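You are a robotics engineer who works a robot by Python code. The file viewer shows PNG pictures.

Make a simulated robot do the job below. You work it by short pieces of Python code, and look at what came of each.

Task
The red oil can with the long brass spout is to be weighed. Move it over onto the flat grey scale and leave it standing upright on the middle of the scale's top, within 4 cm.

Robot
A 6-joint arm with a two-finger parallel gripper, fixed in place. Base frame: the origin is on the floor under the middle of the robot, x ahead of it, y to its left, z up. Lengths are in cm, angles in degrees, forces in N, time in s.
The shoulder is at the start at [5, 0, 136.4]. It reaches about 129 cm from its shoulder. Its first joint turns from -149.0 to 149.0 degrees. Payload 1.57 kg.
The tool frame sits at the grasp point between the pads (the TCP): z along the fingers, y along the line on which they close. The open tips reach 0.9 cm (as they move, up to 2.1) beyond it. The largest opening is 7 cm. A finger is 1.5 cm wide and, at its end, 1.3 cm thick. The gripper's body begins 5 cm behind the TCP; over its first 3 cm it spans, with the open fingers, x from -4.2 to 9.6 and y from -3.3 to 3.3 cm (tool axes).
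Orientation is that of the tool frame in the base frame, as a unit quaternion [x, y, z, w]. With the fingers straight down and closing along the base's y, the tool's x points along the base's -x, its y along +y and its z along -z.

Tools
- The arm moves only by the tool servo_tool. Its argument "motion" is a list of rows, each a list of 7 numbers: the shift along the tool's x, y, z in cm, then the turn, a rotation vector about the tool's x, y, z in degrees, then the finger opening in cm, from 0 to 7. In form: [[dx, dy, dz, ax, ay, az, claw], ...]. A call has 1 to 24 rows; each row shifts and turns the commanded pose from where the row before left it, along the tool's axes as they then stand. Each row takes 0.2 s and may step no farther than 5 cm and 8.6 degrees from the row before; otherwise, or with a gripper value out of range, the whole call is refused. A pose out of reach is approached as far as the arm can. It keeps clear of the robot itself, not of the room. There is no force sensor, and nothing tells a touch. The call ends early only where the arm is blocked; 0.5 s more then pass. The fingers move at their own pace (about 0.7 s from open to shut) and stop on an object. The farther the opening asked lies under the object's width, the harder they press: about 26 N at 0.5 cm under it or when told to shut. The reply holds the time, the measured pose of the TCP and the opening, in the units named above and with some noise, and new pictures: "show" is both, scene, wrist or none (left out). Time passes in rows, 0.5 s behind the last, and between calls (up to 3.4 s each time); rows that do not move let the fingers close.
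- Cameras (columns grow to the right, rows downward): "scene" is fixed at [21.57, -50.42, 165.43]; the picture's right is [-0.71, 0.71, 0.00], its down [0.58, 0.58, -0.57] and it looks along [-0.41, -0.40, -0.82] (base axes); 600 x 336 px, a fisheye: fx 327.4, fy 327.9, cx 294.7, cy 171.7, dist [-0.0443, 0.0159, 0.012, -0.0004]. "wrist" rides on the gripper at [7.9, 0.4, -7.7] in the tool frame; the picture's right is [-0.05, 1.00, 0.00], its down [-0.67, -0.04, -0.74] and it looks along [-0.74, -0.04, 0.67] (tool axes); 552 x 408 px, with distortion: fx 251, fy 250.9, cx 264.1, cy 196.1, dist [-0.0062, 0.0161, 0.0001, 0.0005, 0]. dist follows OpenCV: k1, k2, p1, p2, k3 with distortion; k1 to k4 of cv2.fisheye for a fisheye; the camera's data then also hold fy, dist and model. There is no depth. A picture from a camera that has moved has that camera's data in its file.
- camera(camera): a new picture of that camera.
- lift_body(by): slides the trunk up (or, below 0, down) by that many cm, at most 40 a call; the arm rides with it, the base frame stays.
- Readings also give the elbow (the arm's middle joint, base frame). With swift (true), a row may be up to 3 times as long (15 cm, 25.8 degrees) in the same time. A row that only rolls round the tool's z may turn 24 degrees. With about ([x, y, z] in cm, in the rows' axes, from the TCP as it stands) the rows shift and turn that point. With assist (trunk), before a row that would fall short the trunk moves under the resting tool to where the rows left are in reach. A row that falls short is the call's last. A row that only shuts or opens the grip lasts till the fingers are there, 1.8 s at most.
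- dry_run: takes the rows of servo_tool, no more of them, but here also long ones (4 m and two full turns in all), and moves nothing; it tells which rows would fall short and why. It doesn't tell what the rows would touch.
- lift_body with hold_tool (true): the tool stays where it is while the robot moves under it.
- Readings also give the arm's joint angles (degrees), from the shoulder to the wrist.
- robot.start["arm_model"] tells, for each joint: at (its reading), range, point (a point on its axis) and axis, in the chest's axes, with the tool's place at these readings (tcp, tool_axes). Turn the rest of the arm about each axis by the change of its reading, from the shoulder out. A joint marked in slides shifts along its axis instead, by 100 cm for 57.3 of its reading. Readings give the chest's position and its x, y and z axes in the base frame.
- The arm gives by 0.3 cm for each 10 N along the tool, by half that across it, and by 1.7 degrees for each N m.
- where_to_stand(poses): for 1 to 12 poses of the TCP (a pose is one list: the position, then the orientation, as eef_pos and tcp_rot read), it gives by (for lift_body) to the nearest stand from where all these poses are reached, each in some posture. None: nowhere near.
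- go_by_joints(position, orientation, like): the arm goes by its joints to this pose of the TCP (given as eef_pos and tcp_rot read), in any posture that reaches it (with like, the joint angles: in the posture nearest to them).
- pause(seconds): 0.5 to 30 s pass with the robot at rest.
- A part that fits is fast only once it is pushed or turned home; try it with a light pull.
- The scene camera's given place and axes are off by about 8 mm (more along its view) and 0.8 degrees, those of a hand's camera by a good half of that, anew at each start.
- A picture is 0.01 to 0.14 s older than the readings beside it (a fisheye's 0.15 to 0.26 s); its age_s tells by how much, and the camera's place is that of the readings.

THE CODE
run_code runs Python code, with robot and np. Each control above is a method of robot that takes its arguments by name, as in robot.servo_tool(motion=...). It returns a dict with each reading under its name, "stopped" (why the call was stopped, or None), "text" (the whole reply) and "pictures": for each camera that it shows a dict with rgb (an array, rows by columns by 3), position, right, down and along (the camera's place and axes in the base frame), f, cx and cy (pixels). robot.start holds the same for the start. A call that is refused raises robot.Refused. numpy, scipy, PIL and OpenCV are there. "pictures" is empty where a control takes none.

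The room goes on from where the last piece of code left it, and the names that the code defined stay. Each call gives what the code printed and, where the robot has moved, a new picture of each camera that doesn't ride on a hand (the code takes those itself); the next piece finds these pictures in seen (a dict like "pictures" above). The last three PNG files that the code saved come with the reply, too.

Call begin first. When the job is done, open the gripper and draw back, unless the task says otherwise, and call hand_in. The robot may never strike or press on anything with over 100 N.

Request:
begin()

```text
The code runs in /workdir/runs/start0.
clock: 0.0
eef_pos: [-16.54, -53.84, 117.88]
tcp_rot: [0.0, 1.0, -0.001, -0.001]
finger_gap: 6.93
joint angles: [111.8, 0.0, 2.8, 2.8, 0.0, -89.9, -111.8]
elbow: [-12.73, -44.19, 136.33]
trunk travel left (down, up): [-85.9, 11.1]
chest position: [-0.03, -0.07, 136.48]
chest axes: [[1.0, 0.0, 0.0003], [0.0, 1.0, 0.0], [-0.0003, 0.0, 1.0]]
at 0 s; pictures: scene
```

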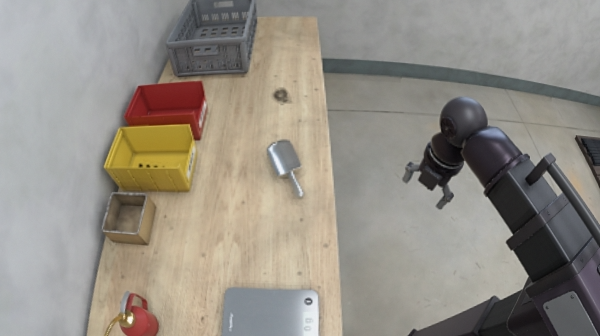

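```python
from PIL import Image
import cv2, json
for k,v in robot.start.items():
    if k!='pictures': print(k, v)
print({k:{kk:vv for kk,vv in v.items() if kk!='rgb'} for k,v in robot.start['pictures'].items()})
r=robot.camera(camera='wrist')
print(r['text'])
Image.fromarray(r['pictures']['wrist']['rgb']).save('w.png')
s=robot.start['pictures']['scene']['rgb']
Image.fromarray(s).resize((1800,1008),Image.LANCZOS).save('s.png')
```

```text
stopped None
text clock: 0.0
eef_pos: [-16.54, -53.84, 117.88]
tcp_rot: [0.0, 1.0, -0.001, -0.001]
finger_gap: 6.93
joint angles: [111.8, 0.0, 2.8, 2.8, 0.0, -89.9, -111.8]
elbow: [-12.73, -44.19, 136.33]
trunk travel left (down, up): [-85.9, 11.1]
chest position: [-0.03, -0.07, 136.48]
chest axes: [[1.0, 0.0, 0.0003], [0.0, 1.0, 0.0], [-0.0003, 0.0, 1.0]]
clock 0.0
eef_pos [-16.54, -53.84, 117.88]
tcp_rot [0.0, 1.0, -0.001, -0.001]
finger_gap 6.93
joint angles [111.8, 0.0, 2.8, 2.8, 0.0, -89.9, -111.8]
elbow [-12.73, -44.19, 136.33]
trunk travel left (down, up) [-85.9, 11.1]
chest position [-0.03, -0.07, 136.48]
chest axes [[1.0, 0.0, 0.0003], [0.0, 1.0, 0.0], [-0.0003, 0.0, 1.0]]
arm_model {'at': [111.82, 0.01, 2.83, 2.83, 0.02, -89.92, -111.83], 'range': [[-147.0, 147.0], [0.0, 0.0], [0.0, 18.0], [0.0, 18.0], [-164.0, 164.0], [-115.0, 115.0], [-172.0, 172.0]], 'point': [[5.04, 0.0, -10.99], [5.04, 0.0, 0.01], [-10.18, -38.01, 0.02], [-12.76, -44.46, 0.02], [-12.76, -44.46, 0.02], [-16.48, -53.74, 0.02], [-16.48, -53.75, -6.48]], 'axis': [[-0.0003, 0.0, -1.0], [0.0, 0.0, 0.0], [-0.3717, -0.9284, 0.0001], [-0.3717, -0.9284, 0.0001], [-0.3717, -0.9284, 0.0001], [-0.9284, 0.3717, -0.0001], [-0.0005, -0.0014, -1.0]], 'slides': [False, False, True, True, False, False, False], 'tcp': [-16.49, -53.77, -18.59], 'tool_axes': [[-1.0, -0.0002,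 0.0005], [-0.0002, 1.0, -0.0014], [-0.0005, -0.0014, -1.0]]}
{'scene': {'position': array([ 21.57, -50.42, 165.43]), 'right': array([-0.7065,  0.7077,  0.    ]), 'down': array([ 0.5801,  0.5791, -0.5728]), 'along': array([-0.4054, -0.4047, -0.8197]), 'f': 327.4, 'cx': 294.7, 'cy': 171.7, 'fy': 327.9, 'dist': array([-0.0443,  0.0159,  0.012 , -0.0004]), 'model': 'fisheye', 'age_s': 0.195}, 'wrist': {'position': array([-24.49, -53.37, 125.55]), 'right': array([5.280e-02, 9.986e-01, 1.000e-04]), 'down': array([ 0.6666, -0.0353,  0.7446]), 'along': array([ 0.7435, -0.0392, -0.6675]), 'f': 251.0, 'cx': 264.1, 'cy': 196.1, 'fy': 250.9, 'dist': array([-0.0062,  0.0161,  0.0001,  0.0005,  0.    ]), 'model': 'radial', 'age_s': 0.023}}
taken
at 0 s; pictures: w.png, s.png
```

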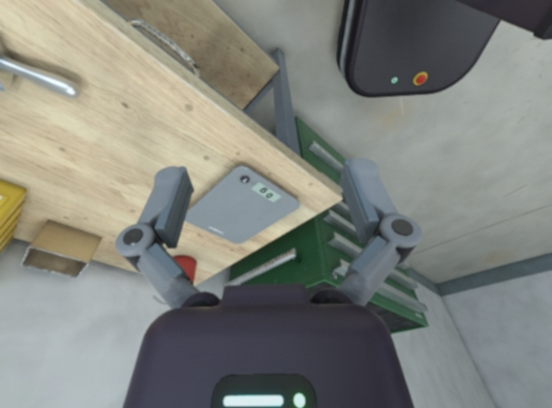

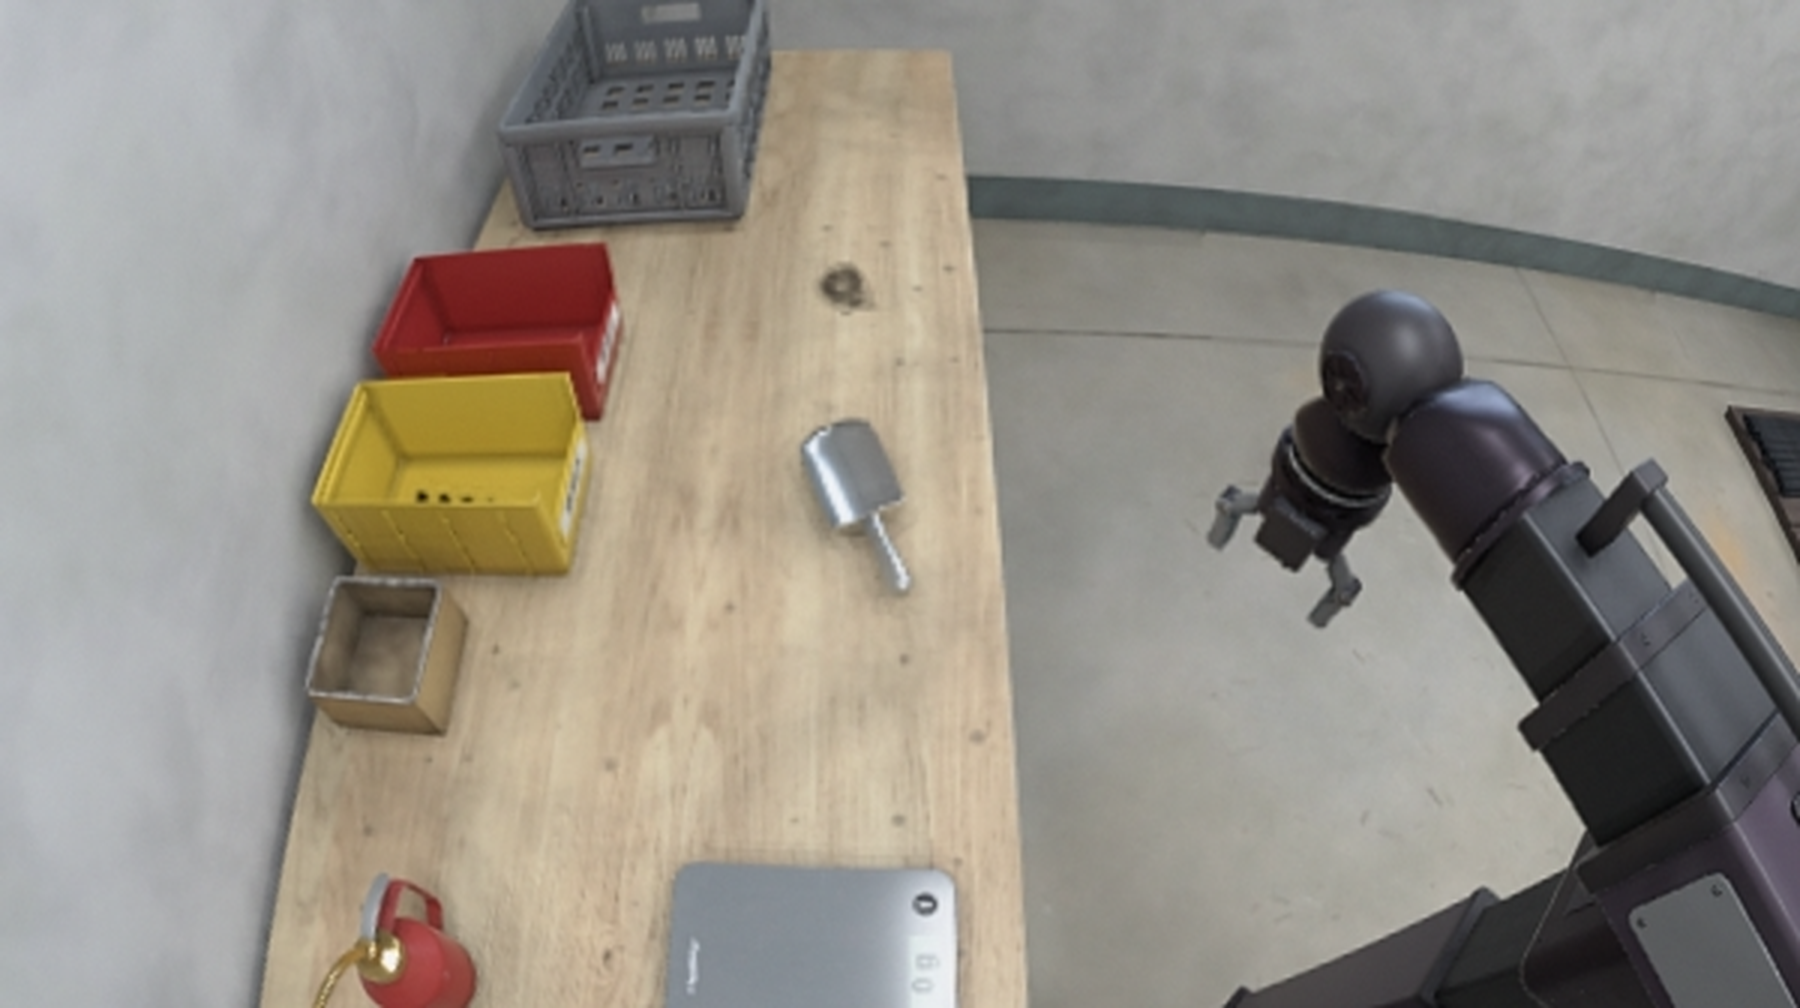

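```python
from scipy.spatial.transform import Rotation as Rot
def ray(p,u,v):
    K=np.array([[p['f'],0,p['cx']],[0,p.get('fy',p['f']),p['cy']],[0,0,1.]])
    pt=np.array([[[u,v]]],float)
    if p.get('model')=='fisheye':
        n=cv2.fisheye.undistortPoints(pt,K,np.array(p['dist'],float).reshape(4,1))[0,0]
    else:
        n=cv2.undistortPoints(pt,K,np.array(p['dist'],float))[0,0]
    d=n[0]*np.array(p['right'])+n[1]*np.array(p['down'])+np.array(p['along'])
    return np.array(p['position'],float), d/np.linalg.norm(d)
def proj(p,X):
    X=np.atleast_2d(np.array(X,float))-np.array(p['position'])
    c=np.stack([X@p['right'],X@p['down'],X@p['along']],1)
    K=np.array([[p['f'],0,p['cx']],[0,p.get('fy',p['f']),p['cy']],[0,0,1.]])
    if p.get('model')=='fisheye':
        uv,_=cv2.fisheye.projectPoints(c.reshape(-1,1,3),np.zeros(3),np.zeros(3),K,np.array(p['dist'],float).reshape(4,1))
    else:
        uv,_=cv2.projectPoints(c.reshape(-1,1,3),np.zeros(3),np.zeros(3),K,np.array(p['dist'],float))
    return uv.reshape(-1,2)
def onz(p,u,v,z):
    o,d=ray(p,u,v); return o+d*(z-o[2])/d[2]
def tri(obs):
    A=np.zeros((3,3));b=np.zeros(3);R=[]
    for p,u,v in obs:
        o,d=ray(p,u,v);M=np.eye(3)-np.outer(d,d);A+=M;b+=M@o;R.append((o,M))
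    X=np.linalg.solve(A,b)
    return X,[float(np.linalg.norm(M@(X-o))) for o,M in R]
def save(p,name,scale=2,box=None):
    im=Image.fromarray(p['rgb'])
    if box: im=im.crop(box)
    im.resize((int(im.width*scale),int(im.height*scale)),Image.LANCZOS).save(name)
S0=robot.start['pictures']['scene']; W0=r['pictures']['wrist']
np.set_printoptions(precision=2,suppress=True)
print('button',tri([(S0,308,301),(W0,244.5,179)]))
print('scoop end',tri([(S0,301,196),(W0,75,91)]))
save(W0,'w.png',3)
```

```text
button (array([  8.2 , -59.16,  91.75]), [0.3809560914216839, 0.38095609142170794])
scoop end (array([-10.14, -79.71,  92.5 ]), [0.14915991800400139, 0.1491599180040103])
at 0 s; pictures: w.png
```

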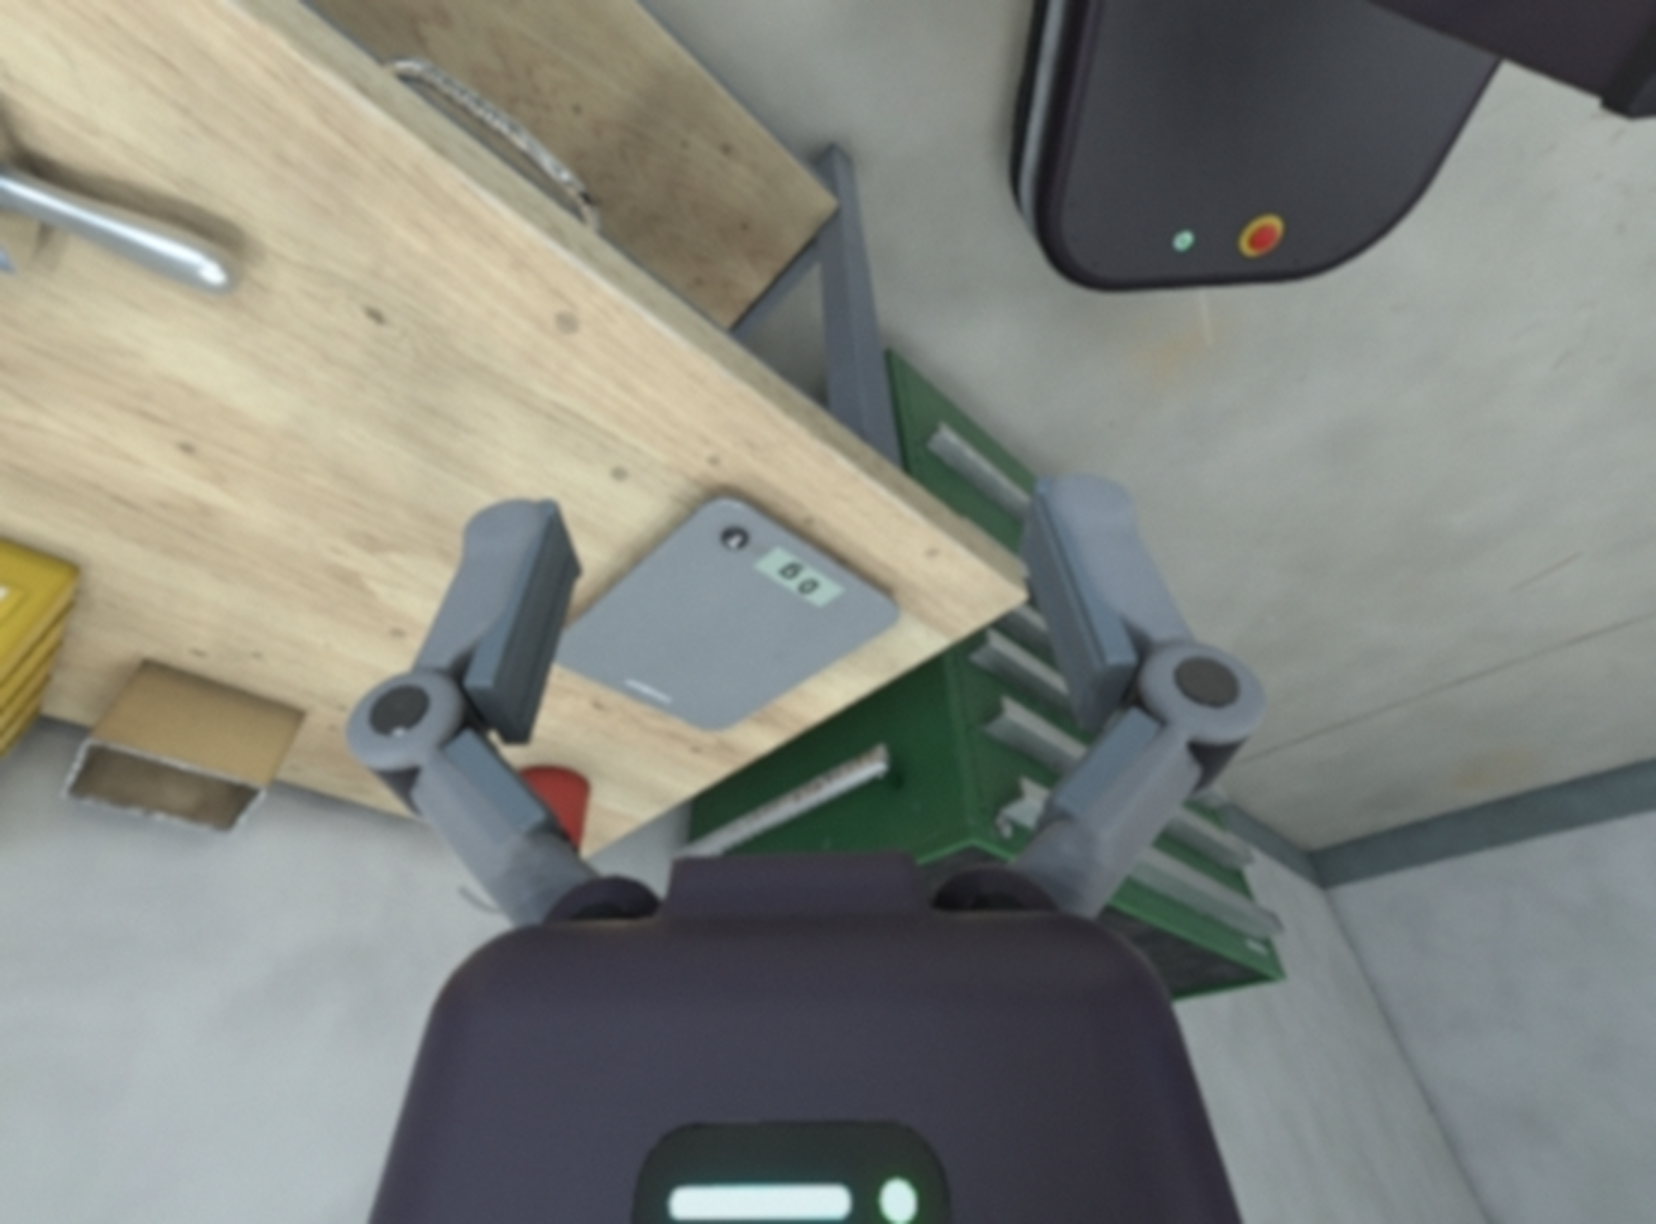

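```python
print('knot',tri([(S0,976/3,736/3),(W0,567/3,322/3)]))
print('knot2',tri([(S0,898/3,820/3),(W0,619/3,473/3)]))
print('knot3',tri([(S0,904/3,659/3),(W0,374/3,315/3)]))
for n,(u,v) in dict(s1=(722,495),s2=(905,608),s3=(712,735),s4=(552,660)).items(): print(n,onz(W0,u/3,v/3,91.7))
for n,(u,v) in dict(corner=(1027,595),edge=(587,855),canbase=(555,768),box1=(145,662),box2=(305,713)).items(): print(n,onz(W0,u/3,v/3,90))
for n,(u,v) in dict(canbase=(435,985),backedge=(262,1000),backedge2=(310,730),front=(1028,1000),front2=(975,250),box=(445,735),box2=(468,622)).items(): print(n,onz(S0,u/3,v/3,90))
for z in (98,102,106): print(z,onz(S0,380/3,958/3,z))
```

```text
knot (array([ -5.47, -66.35,  89.5 ]), [0.3469856249212307, 0.34698562492123636])
knot2 (array([  4.35, -65.78,  89.74]), [0.31418709028835995, 0.31418709028839614])
knot3 (array([ -6.4 , -75.84,  89.58]), [0.15270303997227722, 0.15270303997228857])
s1 [  4.73 -59.08  91.7 ]
s2 [ 15.67 -47.66  91.7 ]
s3 [ 31.75 -63.26  91.7 ]
s4 [ 20.35 -73.89  91.7 ]
corner [ 16.71 -38.75  90.  ]
edge [ 60.57 -81.94  90.  ]
canbase [ 39.85 -79.7   90.  ]
box1 [  21.11 -107.05   90.  ]
box2 [ 29.06 -98.55  90.  ]
canbase [ 42.34 -80.7   90.  ]
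backedge [ 57.56 -89.62  90.  ]
backedge2 [  39.46 -108.34   90.  ]
front [  8.11 -48.54  90.  ]
front2 [ -50.86 -107.32   90.  ]
box [ 28.42 -98.4   90.  ]
box2 [  20.34 -106.58   90.  ]
98 [ 42.67 -81.91  98.  ]
102 [ 41.42 -80.04 102.  ]
106 [ 40.17 -78.17 106.  ]
at 0 s; pictures: none, as the robot has not moved
```

```python
state={'r':robot.start}
def cur():
    r=state['r']; return np.array(r['eef_pos'],float), Rot.from_quat(r['tcp_rot'])
def Rdown(yaw):
    # fingers down, tool -x points along base heading yaw (deg)
    return Rot.from_euler('z',yaw,degrees=True)*Rot.from_quat([0,1,0,0])
def mkrows(p0,R0,p1,R1,claw,step=3.0,astep=6.0):
    dp=np.array(p1,float)-p0; rv=(R0.inv()*R1).as_rotvec()
    n=max(1,int(np.ceil(max(np.linalg.norm(dp)/step,np.degrees(np.linalg.norm(rv))/astep))))
    rows=[];R=R0
    for i in range(n):
        d=R.inv().apply(dp/n)
        rows.append([*map(float,d),*map(float,np.degrees(rv/n)),float(claw)])
        R=R*Rot.from_rotvec(rv/n)
    return rows
def brief(r):
    print({k:r.get(k) for k in ['clock','eef_pos','tcp_rot','finger_gap','joint angles','trunk travel left (down, up)','stopped']})
def go(p1,R1=None,claw=7,step=3.0,astep=6.0,show='wrist',**kw):
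    p0,R0=cur()
    if R1 is None: R1=R0
    rows=mkrows(p0,R0,p1,R1,claw,step,astep)
    for i in range(0,len(rows),24):
        r=robot.servo_tool(motion=rows[i:i+24],show=show,**kw); state['r']=r
        if r['stopped']: print(r['text']); break
    brief(r); return r
def dry(p1,R1,claw=7):
    p0,R0=cur()
    print(robot.dry_run(motion=mkrows(p0,R0,p1,R1,claw,5,8.5)[:24])['text'])
dry([22,-60,118],Rdown(-50))
print('--')
dry([22,-60,108],Rdown(-50))
```

```text
every row is in reach
--
would fall short: row 1, 2, 3, 4, 5, 6, 7, 8, 9 (row 1: the arm can't take that pose from this posture; short by 3.9 cm and 5.0 degrees; no clear posture reaches the last pose from here; with assist the robot looks for a place from which the rows are in reach)
at 0 s; pictures: scene
```

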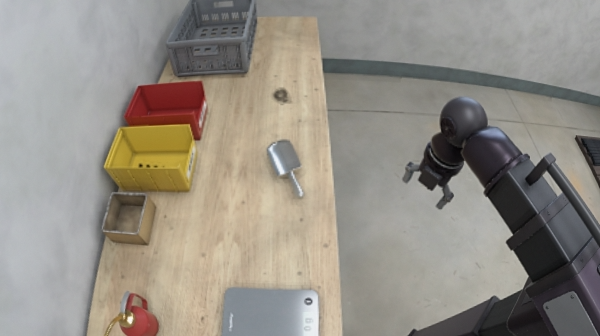

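```python
r=go([18,-58,117.9],Rdown(-48))
W1=r['pictures']['wrist']; save(W1,'w.png',3)
```

```text
{'clock': 2.9, 'eef_pos': [18.02, -58.1, 117.81], 'tcp_rot': [0.406, 0.914, 0.001, 0.0], 'finger_gap': 6.93, 'joint angles': [77.2, 0.0, 3.3, 3.3, 0.0, -90.0, -29.4], 'trunk travel left (down, up)': [-85.9, 11.1], 'stopped': None}
at 3 s; pictures: scene, w.png
```

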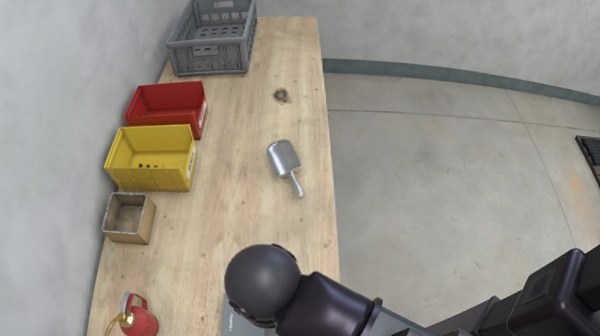

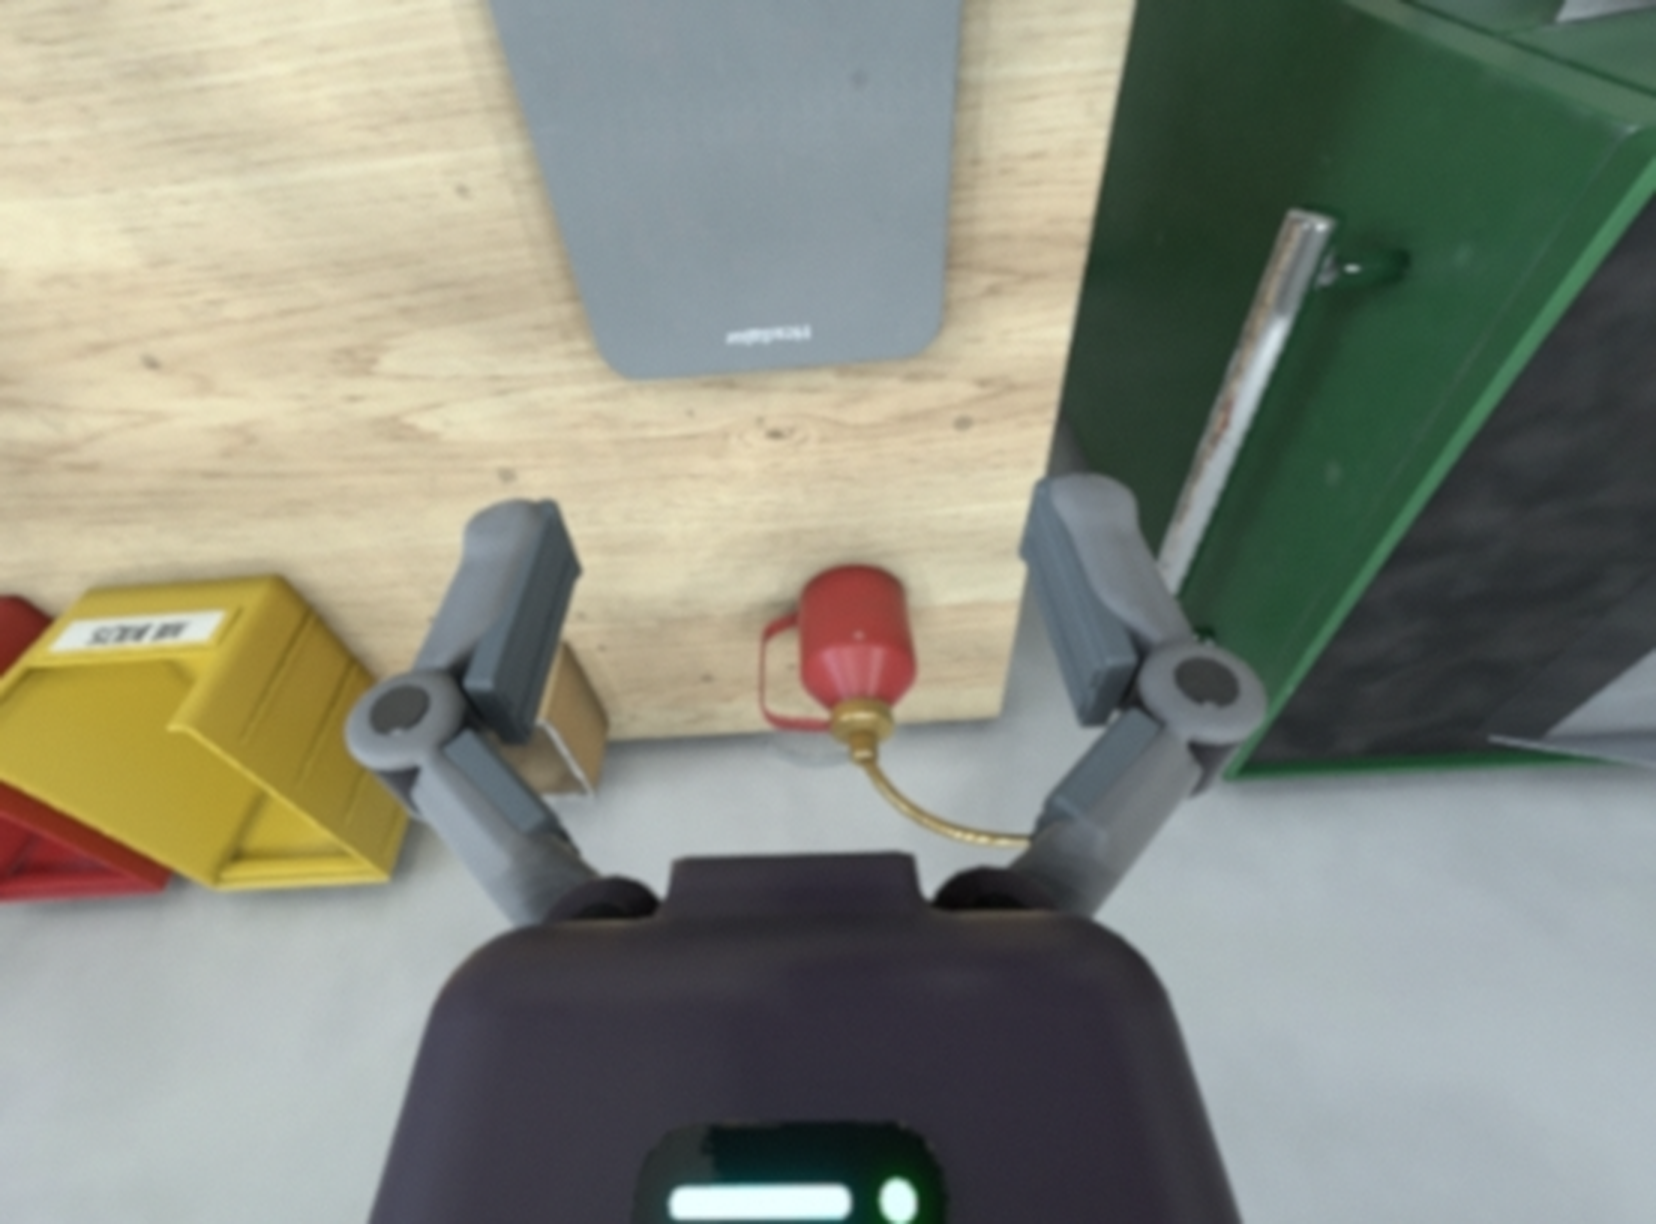

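```python
print('cap',tri([(S0,380/3,958/3),(W1,862/3,728/3)]))
r=go([29,-69,117.9],Rdown(-48))
W2=r['pictures']['wrist']; save(W2,'w2.png',3)
r=go([17,-77,117.9],Rdown(-10))
W3=r['pictures']['wrist']; save(W3,'w3.png',3)
```

```text
cap (array([ 41.67, -80.43, 101.19]), [0.00703451507855888, 0.00703451507857608])
{'clock': 4.7, 'eef_pos': [28.9, -68.92, 117.76], 'tcp_rot': [0.408, 0.913, 0.0, 0.0], 'finger_gap': 6.93, 'joint angles': [70.8, 0.0, 7.1, 7.1, 0.0, -90.0, -22.6], 'trunk travel left (down, up)': [-85.9, 11.1], 'stopped': None}
{'clock': 5.5, 'eef_pos': [27.39, -70.1, 117.82], 'tcp_rot': [0.364, 0.931, 0.001, 0.002], 'finger_gap': 6.93, 'joint angles': [72.4, 0.0, 7.3, 7.3, 0.1, -90.0, -29.7], 'trunk travel left (down, up)': [-85.9, 11.1], 'stopped': None}
at 6 s; pictures: scene, w2.png, w3.png
```

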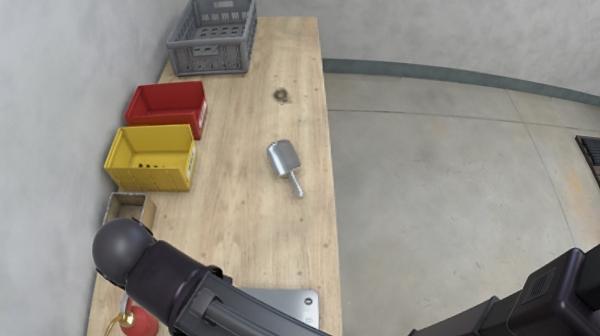

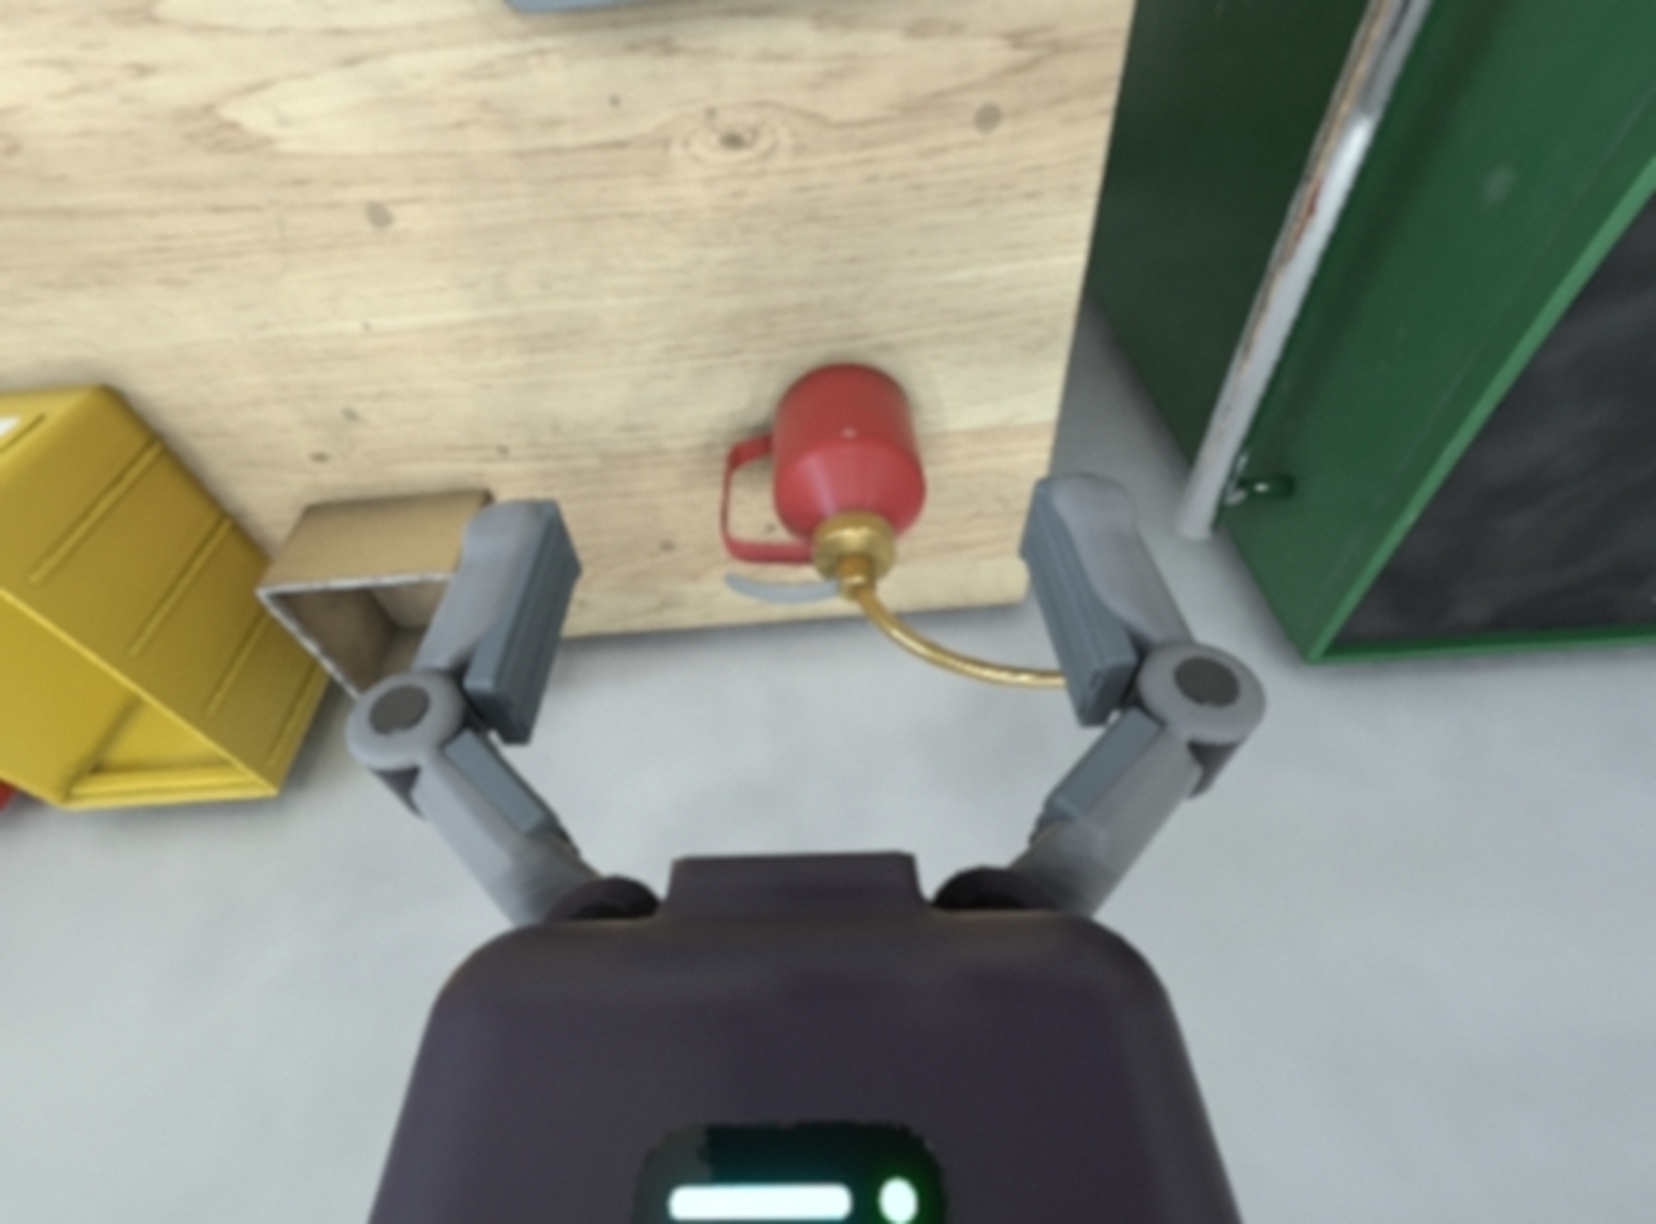

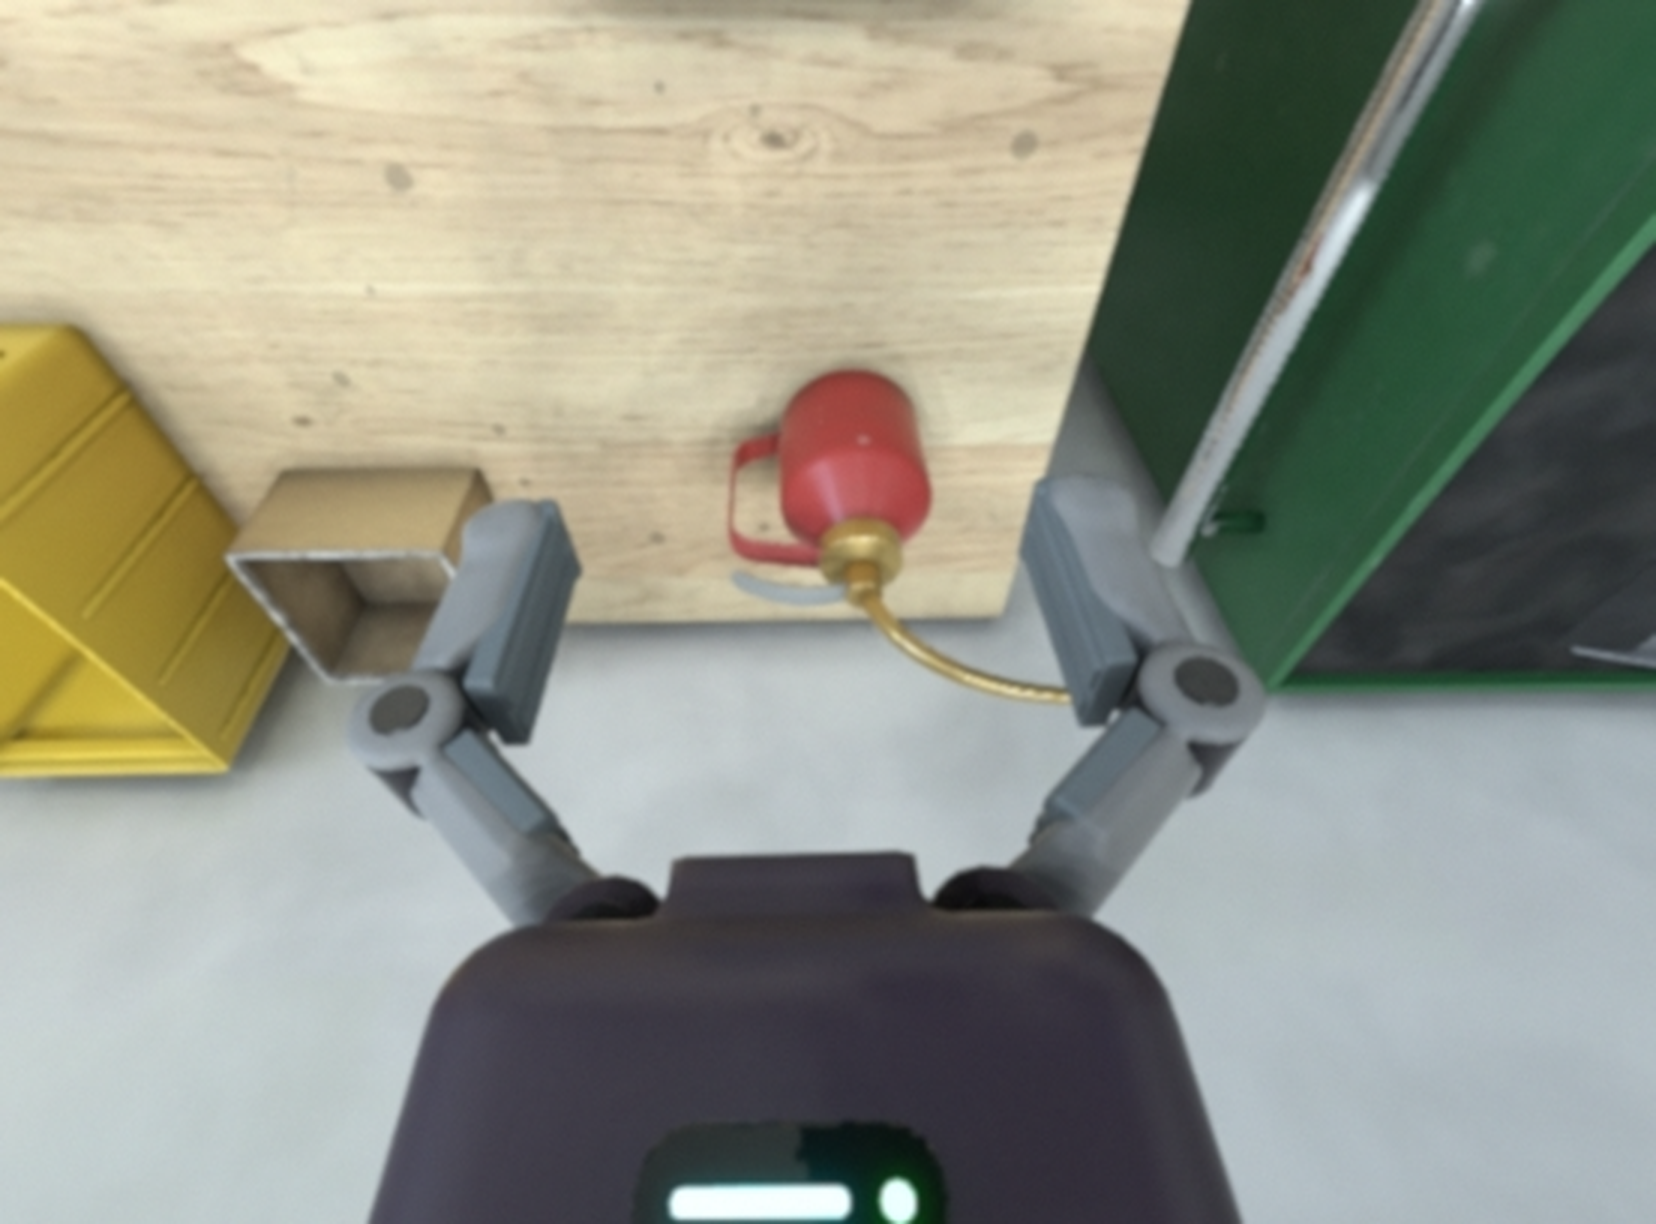

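```python
print(r['text'])
def T(*o): 
    X,e=tri([(p,u/3,v/3) for p,u,v in o]); return X,np.round(e,2)
print('knot',T((W1,778,433),(W2,733,139),(W3,773,138)))
print('knot',T((W1,962,424),(W2,987,118),(W3,1024,144)))
print('knot',T((W1,506,475),(W2,378,214),(W3,398,177)))
print('cap',T((W1,862,722),(W2,853,548),(W3,861,553)))
print('corner',T((W1,998,716),(W2,1022,601),(W3,1002,616)))
print('cab corner',T((W1,1228,778),(W2,1310,660),(W3,1272,690)))
print('lever tip',T((W1,770,742),(W2,726,580),(W3,733,577)))
```

```text
clock: 5.5
eef_pos: [27.39, -70.1, 117.82]
tcp_rot: [0.364, 0.931, 0.001, 0.002]
finger_gap: 6.93
joint angles: [72.4, 0.0, 7.3, 7.3, 0.1, -90.0, -29.7]
elbow: [24.15, -60.61, 136.52]
out of reach, approached as far as the arm can: row 2 (row 2: the arm can't take that pose from this posture; short by 2.0 cm and 5.0 degrees)
joints allow a turn about the tool's z of: [200.0, -140.0]
trunk travel left (down, up): [-85.9, 11.1]
chest position: [0.01, 0.07, 136.41]
chest axes: [[1.0, 0.0, -0.0001], [0.0, 1.0, -0.0002], [0.0001, 0.0002, 1.0]]
knot (array([ 28.75, -72.68,  90.45]), array([0.03, 0.07, 0.07]))
knot (array([ 36.34, -65.52,  90.67]), array([0.05, 0.06, 0.09]))
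knot (array([ 18.08, -85.17,  90.52]), array([0.16, 0.13, 0.13]))
cap (array([ 41.14, -79.79, 101.29]), array([0.06, 0.05, 0.08]))
corner (array([ 61.22, -83.53,  91.1 ]), array([0.04, 0.09, 0.14]))
cab corner (array([ 72.11, -71.84,  97.94]), array([0.07, 0.19, 0.13]))
lever tip (array([ 37.71, -84.68, 101.74]), array([0.09, 0.11, 0.09]))
at 6 s; pictures: none, as the robot has not moved
```

```python
for dz in (-3,-1,-0.5,-0.3,-0.2,-0.1,-0.05,0,0.05,0.1,0.2,0.3,0.5,1,3):
    print(dz, robot.dry_run(motion=[[1,0,dz,0,0,0,7]])['text'][:200])
```

```text
-3 would fall short: row 1 (row 1: the arm can't take that pose from this posture; short by 3.2 cm and 0.0 degrees; no clear posture reaches the last pose from here; with assist the robot looks for a pla
-1 would fall short: row 1 (row 1: the arm can't take that pose from this posture; short by 1.3 cm and 0.0 degrees; no clear posture reaches the last pose from here; with assist the robot looks for a pla
-0.5 would fall short: row 1 (row 1: the arm can't take that pose from this posture; short by 0.9 cm and 0.0 degrees; no clear posture reaches the last pose from here; with assist the robot looks for a pla
-0.3 would fall short: row 1 (row 1: the arm can't take that pose from this posture; short by 0.7 cm and 0.0 degrees; no clear posture reaches the last pose from here; with assist the robot looks for a pla
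-0.2 every row is in reach
-0.1 every row is in reach
-0.05 every row is in reach
0 every row is in reach
0.05 every row is in reach
0.1 every row is in reach
0.2 every row is in reach
0.3 would fall short: row 1 (row 1: the arm can't take that pose from this posture; short by 0.6 cm and 0.0 degrees; no clear posture reaches the last pose from here; with assist the robot looks for a pla
0.5 would fall short: row 1 (row 1: the arm can't take that pose from this posture; short by 0.9 cm and 0.0 degrees; no clear posture reaches the last pose from here; with assist the robot looks for a pla
1 would fall short: row 1 (row 1: the arm can't take that pose from this posture; short by 1.3 cm and 0.0 degrees; no clear posture reaches the last pose from here; with assist the robot looks for a pla
3 would fall short: row 1 (row 1: the arm can't take that pose from this posture; short by 3.1 cm and 0.0 degrees; no clear posture reaches the last pose from here; with assist the robot looks for a pla
at 6 s; pictures: scene
```

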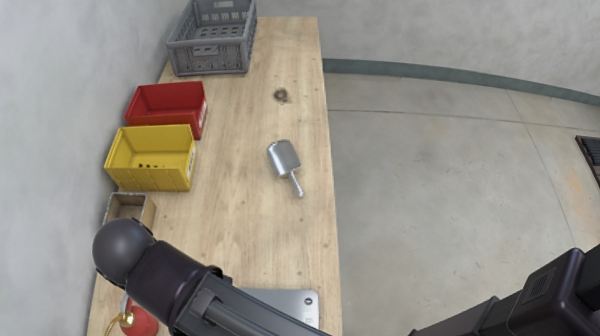

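```python
L=18.6
def wc(p,R): return np.array(p,float)-R.apply([0,0,L])
def plan(xy,R1,claw,step=3.0,astep=5.0):
    # TCP goes to xy (level wrist centre); returns rows
    p0,R0=cur(); w0=wc(p0,R0)
    w1=wc([xy[0],xy[1],0],R1); w1[2]=w0[2]
    rv=(R0.inv()*R1).as_rotvec(); p1=w1+R1.apply([0,0,L])
    n=max(1,int(np.ceil(max(np.linalg.norm(w1-w0)/step,np.linalg.norm(p1-p0)/step,np.degrees(np.linalg.norm(rv))/astep))))
    rows=[];pp,Rp=p0,R0
    for i in range(1,n+1):
        R=R0*Rot.from_rotvec(rv*i/n); p=w0+(w1-w0)*i/n+R.apply([0,0,L])
        rows.append([*map(float,Rp.inv().apply(p-pp)),*map(float,np.degrees(rv/n)),float(claw)])
        pp,Rp=p,R
    return rows,p1
def lev(xy,R1=None,claw=7,step=3.0,astep=5.0,show='wrist',tries=4):
    if R1 is None: R1=cur()[1]
    for t in range(tries):
        rows,p1=plan(xy,R1,claw,step,astep)
        r=robot.servo_tool(motion=rows[:24],show=show); state['r']=r
        if r['stopped']: print(r['text']); break
        short='out of reach' in r['text']
        if short: print('short:',[l for l in r['text'].split('\n') if 'out of reach' in l])
        if len(rows)<=24 and not short: break
    brief(r); return r
def lift(by):
    r=robot.lift_body(by=float(by)); state['r']=r; brief(r)
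    if r['stopped']: print(r['text'])
    return r
def toz(z): return lift(z-cur()[0][2])
def snap(name=None,scale=3,box=None):
    p=robot.camera(camera='wrist')['pictures']['wrist']
    if name: save(p,name,scale,box)
    return p
def Rt(yaw,tilt):
    # fingers lean toward tool -x heading by tilt
    return Rdown(yaw)*Rot.from_euler('y',-tilt,degrees=True)
print(Rt(-35,30).apply([0,0,1]))
r=lev([27,-70],Rt(-35,25))
r=toz(106)
W4=snap('w4.png')
```

```text
[ 0.41 -0.29 -0.87]
{'clock': 7.2, 'eef_pos': [26.82, -70.01, 119.58], 'tcp_rot': [0.294, 0.931, -0.068, 0.204], 'finger_gap': 6.93, 'joint angles': [76.7, 0.0, 5.5, 5.5, 16.8, -71.5, -44.4], 'trunk travel left (down, up)': [-85.9, 11.1], 'stopped': None}
{'clock': 9.2, 'eef_pos': [26.85, -70.07, 106.05], 'tcp_rot': [0.293, 0.932, -0.065, 0.204], 'finger_gap': 6.93, 'joint angles': [76.7, 0.0, 5.5, 5.5, 16.9, -71.7, -44.5], 'trunk travel left (down, up)': [-72.3, 24.7], 'stopped': None}
at 9 s; pictures: scene, w4.png
```

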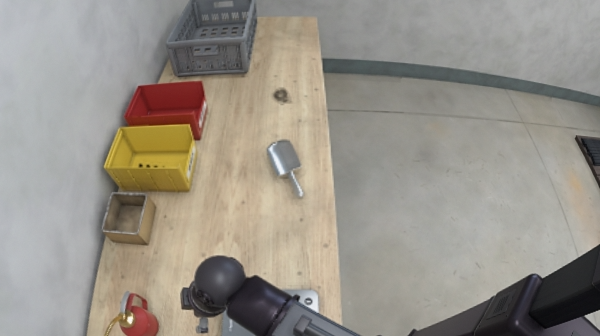

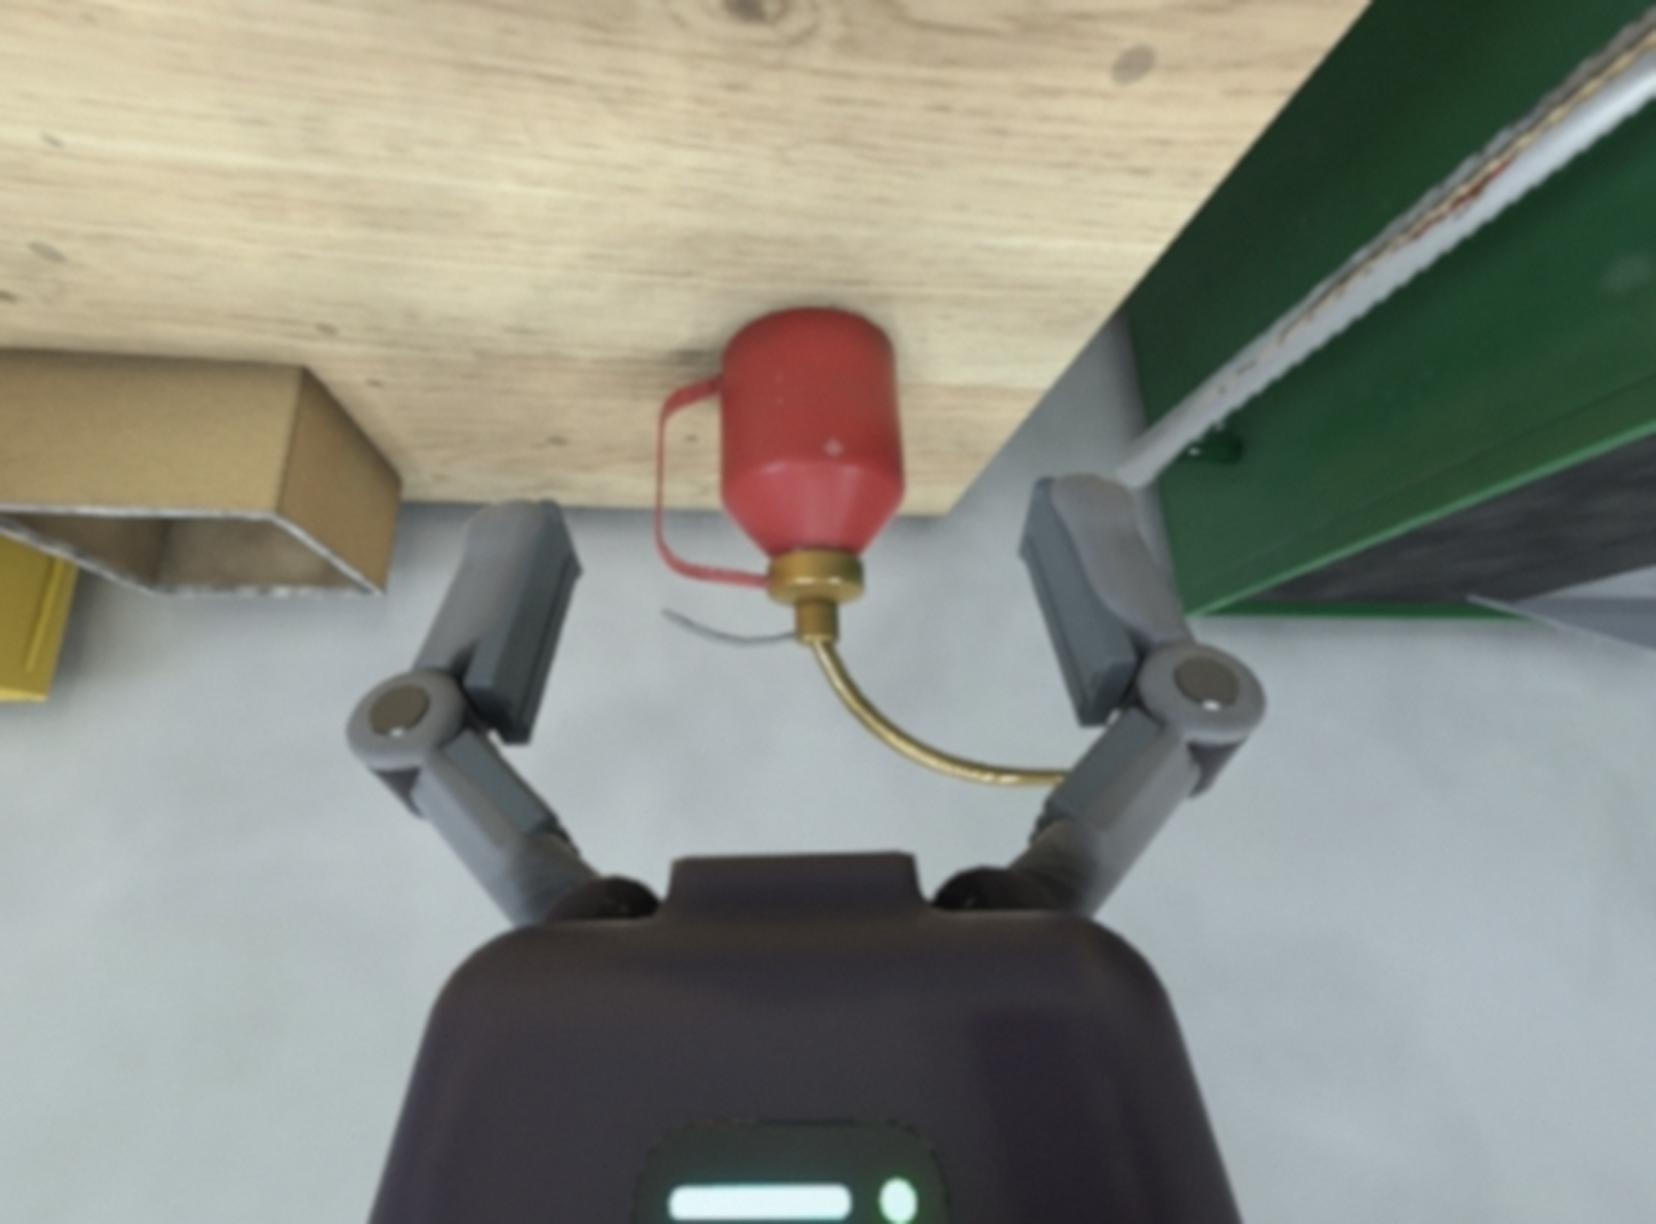

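```python
r=lev([34,-68.5],Rt(-38,25))
W5=snap('w5.png')
print('cap',T((W1,862,722),(W2,853,548),(W3,861,553),(W4,816,577)))
print('stem top',T((W1,863,755),(W2,856,586),(W3,863,592),(W4,818,638)))
print('lever tip',T((W2,726,580),(W3,733,577),(W4,665,612)))
print('knot',T((W1,962,424),(W2,987,118),(W3,1024,144),(W4,1133,65)))
```

```text
{'clock': 10.4, 'eef_pos': [34.08, -68.46, 105.99], 'tcp_rot': [0.315, 0.923, -0.072, 0.206], 'finger_gap': 6.93, 'joint angles': [70.2, 0.0, 5.6, 5.6, 13.9, -68.8, -35.1], 'trunk travel left (down, up)': [-72.3, 24.7], 'stopped': None}
cap (array([ 41.82, -80.37, 100.47]), array([0.26, 0.11, 0.07, 0.2 ]))
stem top (array([ 41.74, -80.34, 102.93]), array([0.2 , 0.09, 0.1 , 0.18]))
lever tip (array([ 37.63, -84.55, 101.87]), array([0.12, 0.09, 0.11]))
knot (array([ 36.39, -65.5 ,  90.5 ]), array([0.11, 0.04, 0.12, 0.17]))
at 10 s; pictures: scene, w5.png
```

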